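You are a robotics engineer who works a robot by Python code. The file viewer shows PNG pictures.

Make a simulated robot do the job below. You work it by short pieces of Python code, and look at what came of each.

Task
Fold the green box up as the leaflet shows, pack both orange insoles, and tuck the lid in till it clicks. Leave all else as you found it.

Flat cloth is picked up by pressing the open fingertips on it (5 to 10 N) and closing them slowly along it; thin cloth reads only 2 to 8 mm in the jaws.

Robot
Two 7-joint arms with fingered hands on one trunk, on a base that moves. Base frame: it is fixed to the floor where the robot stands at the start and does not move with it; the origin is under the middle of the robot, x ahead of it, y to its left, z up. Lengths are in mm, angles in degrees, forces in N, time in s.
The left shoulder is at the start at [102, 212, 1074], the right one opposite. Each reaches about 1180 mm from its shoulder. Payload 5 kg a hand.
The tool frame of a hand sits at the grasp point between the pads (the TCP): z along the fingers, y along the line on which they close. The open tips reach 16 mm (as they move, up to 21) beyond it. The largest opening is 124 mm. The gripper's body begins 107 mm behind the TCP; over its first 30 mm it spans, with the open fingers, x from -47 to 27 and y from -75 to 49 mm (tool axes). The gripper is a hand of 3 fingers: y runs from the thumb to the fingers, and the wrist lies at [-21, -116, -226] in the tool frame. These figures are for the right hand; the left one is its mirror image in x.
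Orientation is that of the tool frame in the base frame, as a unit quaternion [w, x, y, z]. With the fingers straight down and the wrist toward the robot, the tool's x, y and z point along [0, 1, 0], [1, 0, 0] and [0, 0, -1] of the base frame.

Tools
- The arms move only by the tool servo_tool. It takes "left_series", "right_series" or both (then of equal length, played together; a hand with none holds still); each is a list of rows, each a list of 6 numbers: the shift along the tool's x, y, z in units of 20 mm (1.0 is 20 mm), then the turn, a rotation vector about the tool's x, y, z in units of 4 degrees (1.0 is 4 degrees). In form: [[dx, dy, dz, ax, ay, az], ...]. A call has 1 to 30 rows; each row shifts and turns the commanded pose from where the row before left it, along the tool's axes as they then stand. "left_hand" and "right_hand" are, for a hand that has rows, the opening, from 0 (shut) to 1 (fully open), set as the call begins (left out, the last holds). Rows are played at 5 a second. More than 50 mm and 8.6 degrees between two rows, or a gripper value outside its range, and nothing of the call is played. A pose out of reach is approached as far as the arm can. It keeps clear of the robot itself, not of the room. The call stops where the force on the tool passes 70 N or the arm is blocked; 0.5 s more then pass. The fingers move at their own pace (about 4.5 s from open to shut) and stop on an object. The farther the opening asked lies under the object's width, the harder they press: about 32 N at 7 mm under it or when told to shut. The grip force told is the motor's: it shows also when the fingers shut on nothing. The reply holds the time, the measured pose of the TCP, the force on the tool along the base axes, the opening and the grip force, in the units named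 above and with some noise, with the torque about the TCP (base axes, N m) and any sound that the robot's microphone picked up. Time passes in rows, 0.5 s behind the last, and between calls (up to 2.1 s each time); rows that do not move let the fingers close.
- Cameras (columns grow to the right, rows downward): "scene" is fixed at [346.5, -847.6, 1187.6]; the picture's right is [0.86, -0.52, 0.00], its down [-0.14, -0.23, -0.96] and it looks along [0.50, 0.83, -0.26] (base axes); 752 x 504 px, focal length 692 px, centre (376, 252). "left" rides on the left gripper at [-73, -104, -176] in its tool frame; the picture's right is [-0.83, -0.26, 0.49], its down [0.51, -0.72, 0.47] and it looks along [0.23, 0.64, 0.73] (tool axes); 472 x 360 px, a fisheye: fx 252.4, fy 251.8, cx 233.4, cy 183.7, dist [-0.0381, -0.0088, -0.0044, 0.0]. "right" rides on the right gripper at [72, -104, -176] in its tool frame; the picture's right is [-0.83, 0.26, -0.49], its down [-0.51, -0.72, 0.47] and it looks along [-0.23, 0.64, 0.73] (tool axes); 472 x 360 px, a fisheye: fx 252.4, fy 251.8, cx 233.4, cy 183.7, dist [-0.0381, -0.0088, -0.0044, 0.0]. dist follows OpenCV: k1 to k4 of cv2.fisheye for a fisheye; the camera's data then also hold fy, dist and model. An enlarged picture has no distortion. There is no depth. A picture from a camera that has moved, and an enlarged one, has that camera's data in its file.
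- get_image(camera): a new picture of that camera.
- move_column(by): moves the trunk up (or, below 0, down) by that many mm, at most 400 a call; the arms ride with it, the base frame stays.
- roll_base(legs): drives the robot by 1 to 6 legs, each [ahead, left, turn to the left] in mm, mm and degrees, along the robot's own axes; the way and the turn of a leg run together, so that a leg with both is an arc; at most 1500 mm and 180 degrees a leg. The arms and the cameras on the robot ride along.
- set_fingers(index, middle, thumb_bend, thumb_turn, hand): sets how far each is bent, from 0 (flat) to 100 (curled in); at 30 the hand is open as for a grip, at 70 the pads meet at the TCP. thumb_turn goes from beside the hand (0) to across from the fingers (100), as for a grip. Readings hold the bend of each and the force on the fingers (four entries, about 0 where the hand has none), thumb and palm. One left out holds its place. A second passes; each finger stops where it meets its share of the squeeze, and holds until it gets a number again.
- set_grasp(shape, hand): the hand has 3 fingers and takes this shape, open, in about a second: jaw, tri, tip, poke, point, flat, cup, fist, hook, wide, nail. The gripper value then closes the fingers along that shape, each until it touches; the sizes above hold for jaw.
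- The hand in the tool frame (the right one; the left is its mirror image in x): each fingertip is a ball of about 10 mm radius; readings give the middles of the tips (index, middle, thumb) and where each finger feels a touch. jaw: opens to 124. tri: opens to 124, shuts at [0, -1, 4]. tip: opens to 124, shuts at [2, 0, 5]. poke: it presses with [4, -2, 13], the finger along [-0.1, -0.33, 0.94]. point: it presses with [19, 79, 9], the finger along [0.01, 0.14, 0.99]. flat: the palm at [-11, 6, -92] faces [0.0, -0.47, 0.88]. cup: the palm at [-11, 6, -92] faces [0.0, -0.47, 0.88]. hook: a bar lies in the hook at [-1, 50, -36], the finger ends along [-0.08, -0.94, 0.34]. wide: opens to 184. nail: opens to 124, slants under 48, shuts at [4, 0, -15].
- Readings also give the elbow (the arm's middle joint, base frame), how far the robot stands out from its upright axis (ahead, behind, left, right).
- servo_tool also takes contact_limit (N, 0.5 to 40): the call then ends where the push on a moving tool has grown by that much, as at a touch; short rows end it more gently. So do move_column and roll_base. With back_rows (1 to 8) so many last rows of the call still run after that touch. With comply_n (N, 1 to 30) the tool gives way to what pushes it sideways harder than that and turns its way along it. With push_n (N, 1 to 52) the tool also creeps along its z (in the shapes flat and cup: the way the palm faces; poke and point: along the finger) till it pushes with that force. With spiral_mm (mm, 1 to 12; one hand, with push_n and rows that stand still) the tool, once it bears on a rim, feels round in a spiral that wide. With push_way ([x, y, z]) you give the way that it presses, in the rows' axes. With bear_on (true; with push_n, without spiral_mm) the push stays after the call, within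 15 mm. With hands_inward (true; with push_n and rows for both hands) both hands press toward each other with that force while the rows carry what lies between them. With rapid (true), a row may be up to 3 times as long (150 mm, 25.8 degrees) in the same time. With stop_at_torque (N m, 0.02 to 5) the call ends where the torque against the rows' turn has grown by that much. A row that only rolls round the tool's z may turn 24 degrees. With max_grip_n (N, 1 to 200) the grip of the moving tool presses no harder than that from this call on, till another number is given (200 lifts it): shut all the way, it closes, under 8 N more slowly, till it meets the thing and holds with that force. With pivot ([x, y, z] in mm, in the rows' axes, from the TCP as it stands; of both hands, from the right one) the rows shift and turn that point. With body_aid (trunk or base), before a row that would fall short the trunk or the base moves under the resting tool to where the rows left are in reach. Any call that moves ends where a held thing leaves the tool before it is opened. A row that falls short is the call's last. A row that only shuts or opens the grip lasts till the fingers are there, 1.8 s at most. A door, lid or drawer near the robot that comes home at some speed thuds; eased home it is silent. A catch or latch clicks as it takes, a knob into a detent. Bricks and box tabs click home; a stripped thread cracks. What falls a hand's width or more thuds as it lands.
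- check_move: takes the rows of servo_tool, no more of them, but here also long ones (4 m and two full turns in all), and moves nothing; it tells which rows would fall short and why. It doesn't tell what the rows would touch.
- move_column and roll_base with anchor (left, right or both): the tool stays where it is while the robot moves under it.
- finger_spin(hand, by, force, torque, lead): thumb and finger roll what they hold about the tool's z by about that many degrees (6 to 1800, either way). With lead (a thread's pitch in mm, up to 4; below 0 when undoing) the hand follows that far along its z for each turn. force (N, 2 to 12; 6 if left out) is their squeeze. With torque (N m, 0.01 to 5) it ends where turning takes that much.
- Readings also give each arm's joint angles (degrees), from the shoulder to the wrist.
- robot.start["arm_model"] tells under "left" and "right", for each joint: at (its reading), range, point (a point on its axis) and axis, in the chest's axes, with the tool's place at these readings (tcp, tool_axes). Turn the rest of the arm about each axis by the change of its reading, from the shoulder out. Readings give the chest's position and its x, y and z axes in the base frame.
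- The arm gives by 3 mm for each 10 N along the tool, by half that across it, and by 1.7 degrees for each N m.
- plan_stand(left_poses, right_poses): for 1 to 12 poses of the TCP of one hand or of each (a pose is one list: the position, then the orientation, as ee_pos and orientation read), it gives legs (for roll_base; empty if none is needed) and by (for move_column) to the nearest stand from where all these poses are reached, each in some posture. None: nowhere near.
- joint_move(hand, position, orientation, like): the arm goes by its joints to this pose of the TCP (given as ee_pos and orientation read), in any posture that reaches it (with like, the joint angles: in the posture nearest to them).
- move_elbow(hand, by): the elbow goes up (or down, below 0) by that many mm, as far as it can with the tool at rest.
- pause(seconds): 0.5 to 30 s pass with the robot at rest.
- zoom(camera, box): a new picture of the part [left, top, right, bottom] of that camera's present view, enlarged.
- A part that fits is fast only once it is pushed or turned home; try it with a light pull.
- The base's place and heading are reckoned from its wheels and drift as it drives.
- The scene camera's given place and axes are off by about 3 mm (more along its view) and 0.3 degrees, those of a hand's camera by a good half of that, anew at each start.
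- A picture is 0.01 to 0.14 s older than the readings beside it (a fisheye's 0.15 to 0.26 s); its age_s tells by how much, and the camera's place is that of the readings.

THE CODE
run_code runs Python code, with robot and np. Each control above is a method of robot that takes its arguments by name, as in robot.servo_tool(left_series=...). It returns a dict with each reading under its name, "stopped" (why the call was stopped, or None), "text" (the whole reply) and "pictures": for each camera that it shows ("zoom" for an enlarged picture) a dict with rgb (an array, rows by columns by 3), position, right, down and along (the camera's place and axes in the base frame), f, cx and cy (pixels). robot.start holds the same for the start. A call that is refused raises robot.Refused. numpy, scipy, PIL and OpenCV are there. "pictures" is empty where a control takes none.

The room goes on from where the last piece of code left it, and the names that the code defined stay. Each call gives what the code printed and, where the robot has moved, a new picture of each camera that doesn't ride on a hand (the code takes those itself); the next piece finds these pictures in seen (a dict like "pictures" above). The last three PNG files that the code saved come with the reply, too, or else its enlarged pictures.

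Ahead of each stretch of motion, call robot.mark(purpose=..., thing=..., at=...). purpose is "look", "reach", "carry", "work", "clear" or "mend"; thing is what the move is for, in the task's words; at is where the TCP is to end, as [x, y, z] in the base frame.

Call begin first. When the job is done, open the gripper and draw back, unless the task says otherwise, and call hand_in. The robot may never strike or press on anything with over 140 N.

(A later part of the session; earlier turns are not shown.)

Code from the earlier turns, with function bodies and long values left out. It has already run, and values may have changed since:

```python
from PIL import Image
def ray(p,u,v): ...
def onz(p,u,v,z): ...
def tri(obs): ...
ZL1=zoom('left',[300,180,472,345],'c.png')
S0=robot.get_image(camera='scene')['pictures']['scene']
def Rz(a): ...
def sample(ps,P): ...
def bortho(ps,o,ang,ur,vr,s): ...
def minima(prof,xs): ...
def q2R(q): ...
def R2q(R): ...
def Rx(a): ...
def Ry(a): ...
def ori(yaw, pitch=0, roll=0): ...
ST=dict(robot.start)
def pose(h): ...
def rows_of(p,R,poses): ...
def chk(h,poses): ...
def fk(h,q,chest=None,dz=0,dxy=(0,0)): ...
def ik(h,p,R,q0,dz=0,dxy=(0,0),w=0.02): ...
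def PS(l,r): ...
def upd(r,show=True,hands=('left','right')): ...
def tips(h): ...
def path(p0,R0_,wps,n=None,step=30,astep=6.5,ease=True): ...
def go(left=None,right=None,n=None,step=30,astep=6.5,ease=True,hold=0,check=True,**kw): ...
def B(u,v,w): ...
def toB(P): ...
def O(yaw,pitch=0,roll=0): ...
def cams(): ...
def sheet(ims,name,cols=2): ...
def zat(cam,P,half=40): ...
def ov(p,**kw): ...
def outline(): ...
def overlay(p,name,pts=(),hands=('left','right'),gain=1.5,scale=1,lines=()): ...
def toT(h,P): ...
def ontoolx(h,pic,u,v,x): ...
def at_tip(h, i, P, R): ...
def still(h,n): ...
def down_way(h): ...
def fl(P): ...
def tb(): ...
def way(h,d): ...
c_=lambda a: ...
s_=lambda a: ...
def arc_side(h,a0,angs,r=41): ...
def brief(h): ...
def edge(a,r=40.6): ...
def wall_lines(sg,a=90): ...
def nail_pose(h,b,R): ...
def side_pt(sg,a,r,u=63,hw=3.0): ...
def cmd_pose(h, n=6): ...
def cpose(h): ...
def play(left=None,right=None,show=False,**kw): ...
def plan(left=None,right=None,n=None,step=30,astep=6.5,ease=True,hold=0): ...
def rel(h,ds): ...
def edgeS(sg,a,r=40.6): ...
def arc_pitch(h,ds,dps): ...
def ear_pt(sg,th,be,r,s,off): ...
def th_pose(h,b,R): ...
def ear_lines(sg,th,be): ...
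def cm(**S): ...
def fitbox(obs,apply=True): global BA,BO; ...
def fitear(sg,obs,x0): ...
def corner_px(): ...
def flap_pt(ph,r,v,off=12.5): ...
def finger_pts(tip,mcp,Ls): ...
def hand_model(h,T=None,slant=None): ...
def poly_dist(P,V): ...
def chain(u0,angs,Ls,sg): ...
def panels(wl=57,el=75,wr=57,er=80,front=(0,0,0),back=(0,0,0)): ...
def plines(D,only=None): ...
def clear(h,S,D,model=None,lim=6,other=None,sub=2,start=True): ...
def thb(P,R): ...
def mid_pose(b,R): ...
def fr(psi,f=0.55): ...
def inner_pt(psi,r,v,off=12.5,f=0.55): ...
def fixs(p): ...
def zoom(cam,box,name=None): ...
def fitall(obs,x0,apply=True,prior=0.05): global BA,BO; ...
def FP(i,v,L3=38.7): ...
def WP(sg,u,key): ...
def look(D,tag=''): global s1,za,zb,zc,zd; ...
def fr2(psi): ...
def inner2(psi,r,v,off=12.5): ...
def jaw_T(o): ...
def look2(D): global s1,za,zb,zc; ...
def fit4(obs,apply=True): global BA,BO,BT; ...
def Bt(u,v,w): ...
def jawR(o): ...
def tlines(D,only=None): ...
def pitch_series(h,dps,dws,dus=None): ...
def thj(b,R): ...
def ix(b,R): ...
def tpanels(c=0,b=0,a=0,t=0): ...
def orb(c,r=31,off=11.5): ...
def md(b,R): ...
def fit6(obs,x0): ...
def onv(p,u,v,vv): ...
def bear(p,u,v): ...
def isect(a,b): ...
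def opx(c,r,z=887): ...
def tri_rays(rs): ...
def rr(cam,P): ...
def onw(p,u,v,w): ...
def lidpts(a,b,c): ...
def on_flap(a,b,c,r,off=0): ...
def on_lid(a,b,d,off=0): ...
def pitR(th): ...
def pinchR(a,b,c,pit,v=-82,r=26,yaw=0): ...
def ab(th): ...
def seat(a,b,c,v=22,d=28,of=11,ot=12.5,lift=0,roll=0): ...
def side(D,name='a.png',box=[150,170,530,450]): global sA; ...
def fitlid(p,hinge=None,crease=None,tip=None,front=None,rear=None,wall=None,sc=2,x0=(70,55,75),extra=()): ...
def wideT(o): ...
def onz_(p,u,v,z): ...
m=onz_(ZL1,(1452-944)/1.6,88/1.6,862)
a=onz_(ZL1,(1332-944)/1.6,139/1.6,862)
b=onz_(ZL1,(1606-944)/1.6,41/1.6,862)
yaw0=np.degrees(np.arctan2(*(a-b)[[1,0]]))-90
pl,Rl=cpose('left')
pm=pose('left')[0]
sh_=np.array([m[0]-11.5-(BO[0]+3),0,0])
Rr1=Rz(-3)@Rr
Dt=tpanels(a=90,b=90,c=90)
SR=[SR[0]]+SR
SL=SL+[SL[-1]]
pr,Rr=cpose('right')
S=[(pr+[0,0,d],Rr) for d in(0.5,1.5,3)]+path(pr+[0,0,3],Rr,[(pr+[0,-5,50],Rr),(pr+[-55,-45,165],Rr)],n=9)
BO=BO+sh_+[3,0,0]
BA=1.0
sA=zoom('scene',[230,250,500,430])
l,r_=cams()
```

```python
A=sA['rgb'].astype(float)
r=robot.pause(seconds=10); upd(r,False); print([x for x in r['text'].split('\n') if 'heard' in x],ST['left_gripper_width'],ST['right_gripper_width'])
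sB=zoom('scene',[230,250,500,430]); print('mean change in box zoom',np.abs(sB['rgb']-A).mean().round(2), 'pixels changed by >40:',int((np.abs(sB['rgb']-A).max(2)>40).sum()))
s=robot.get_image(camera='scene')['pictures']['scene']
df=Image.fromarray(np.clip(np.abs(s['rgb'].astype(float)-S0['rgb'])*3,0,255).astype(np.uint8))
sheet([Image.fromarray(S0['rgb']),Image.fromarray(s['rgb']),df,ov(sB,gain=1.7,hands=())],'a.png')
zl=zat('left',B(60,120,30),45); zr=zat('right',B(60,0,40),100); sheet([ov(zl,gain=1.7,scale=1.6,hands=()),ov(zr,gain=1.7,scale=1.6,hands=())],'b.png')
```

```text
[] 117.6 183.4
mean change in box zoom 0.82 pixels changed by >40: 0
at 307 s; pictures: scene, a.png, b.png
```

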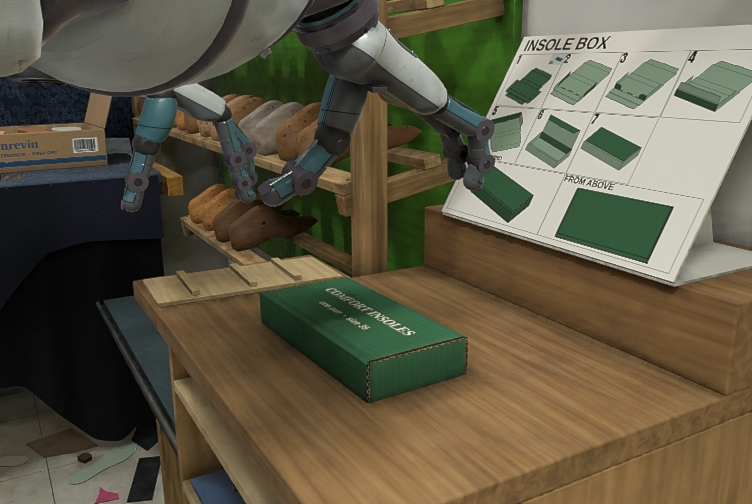

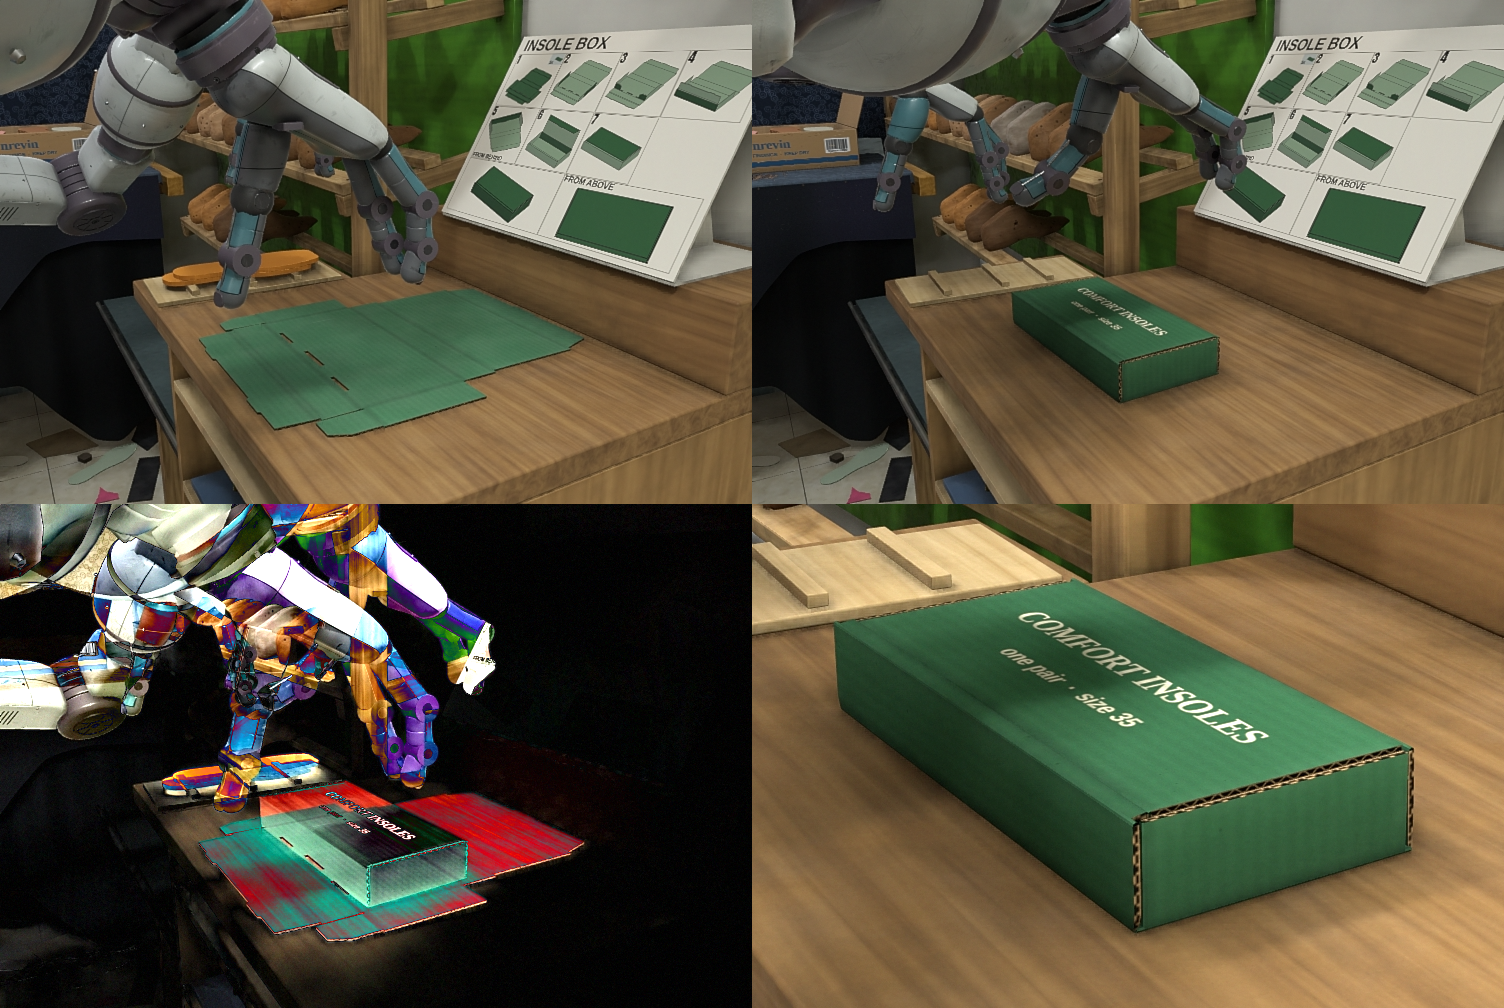

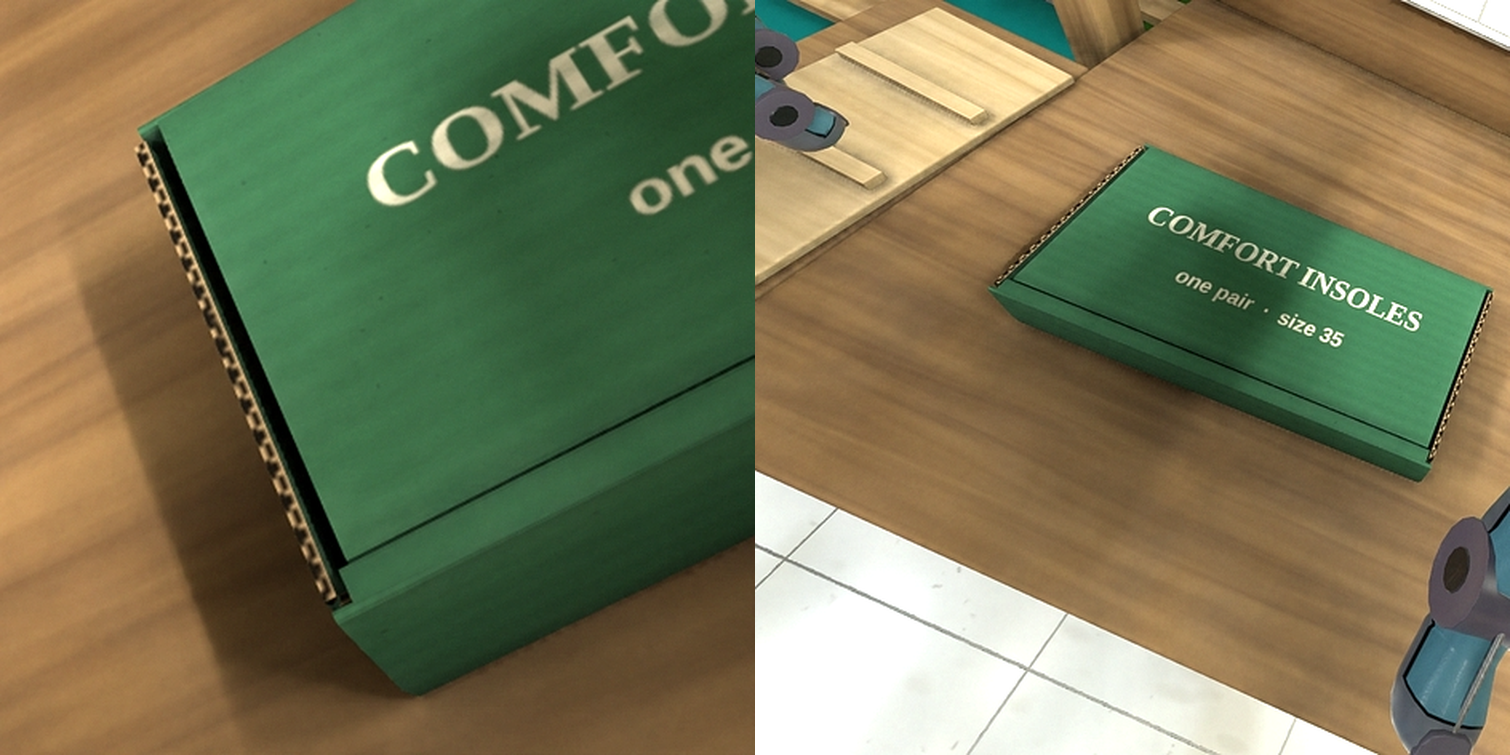

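Request:
hand_in()

```text
Handed in.
```

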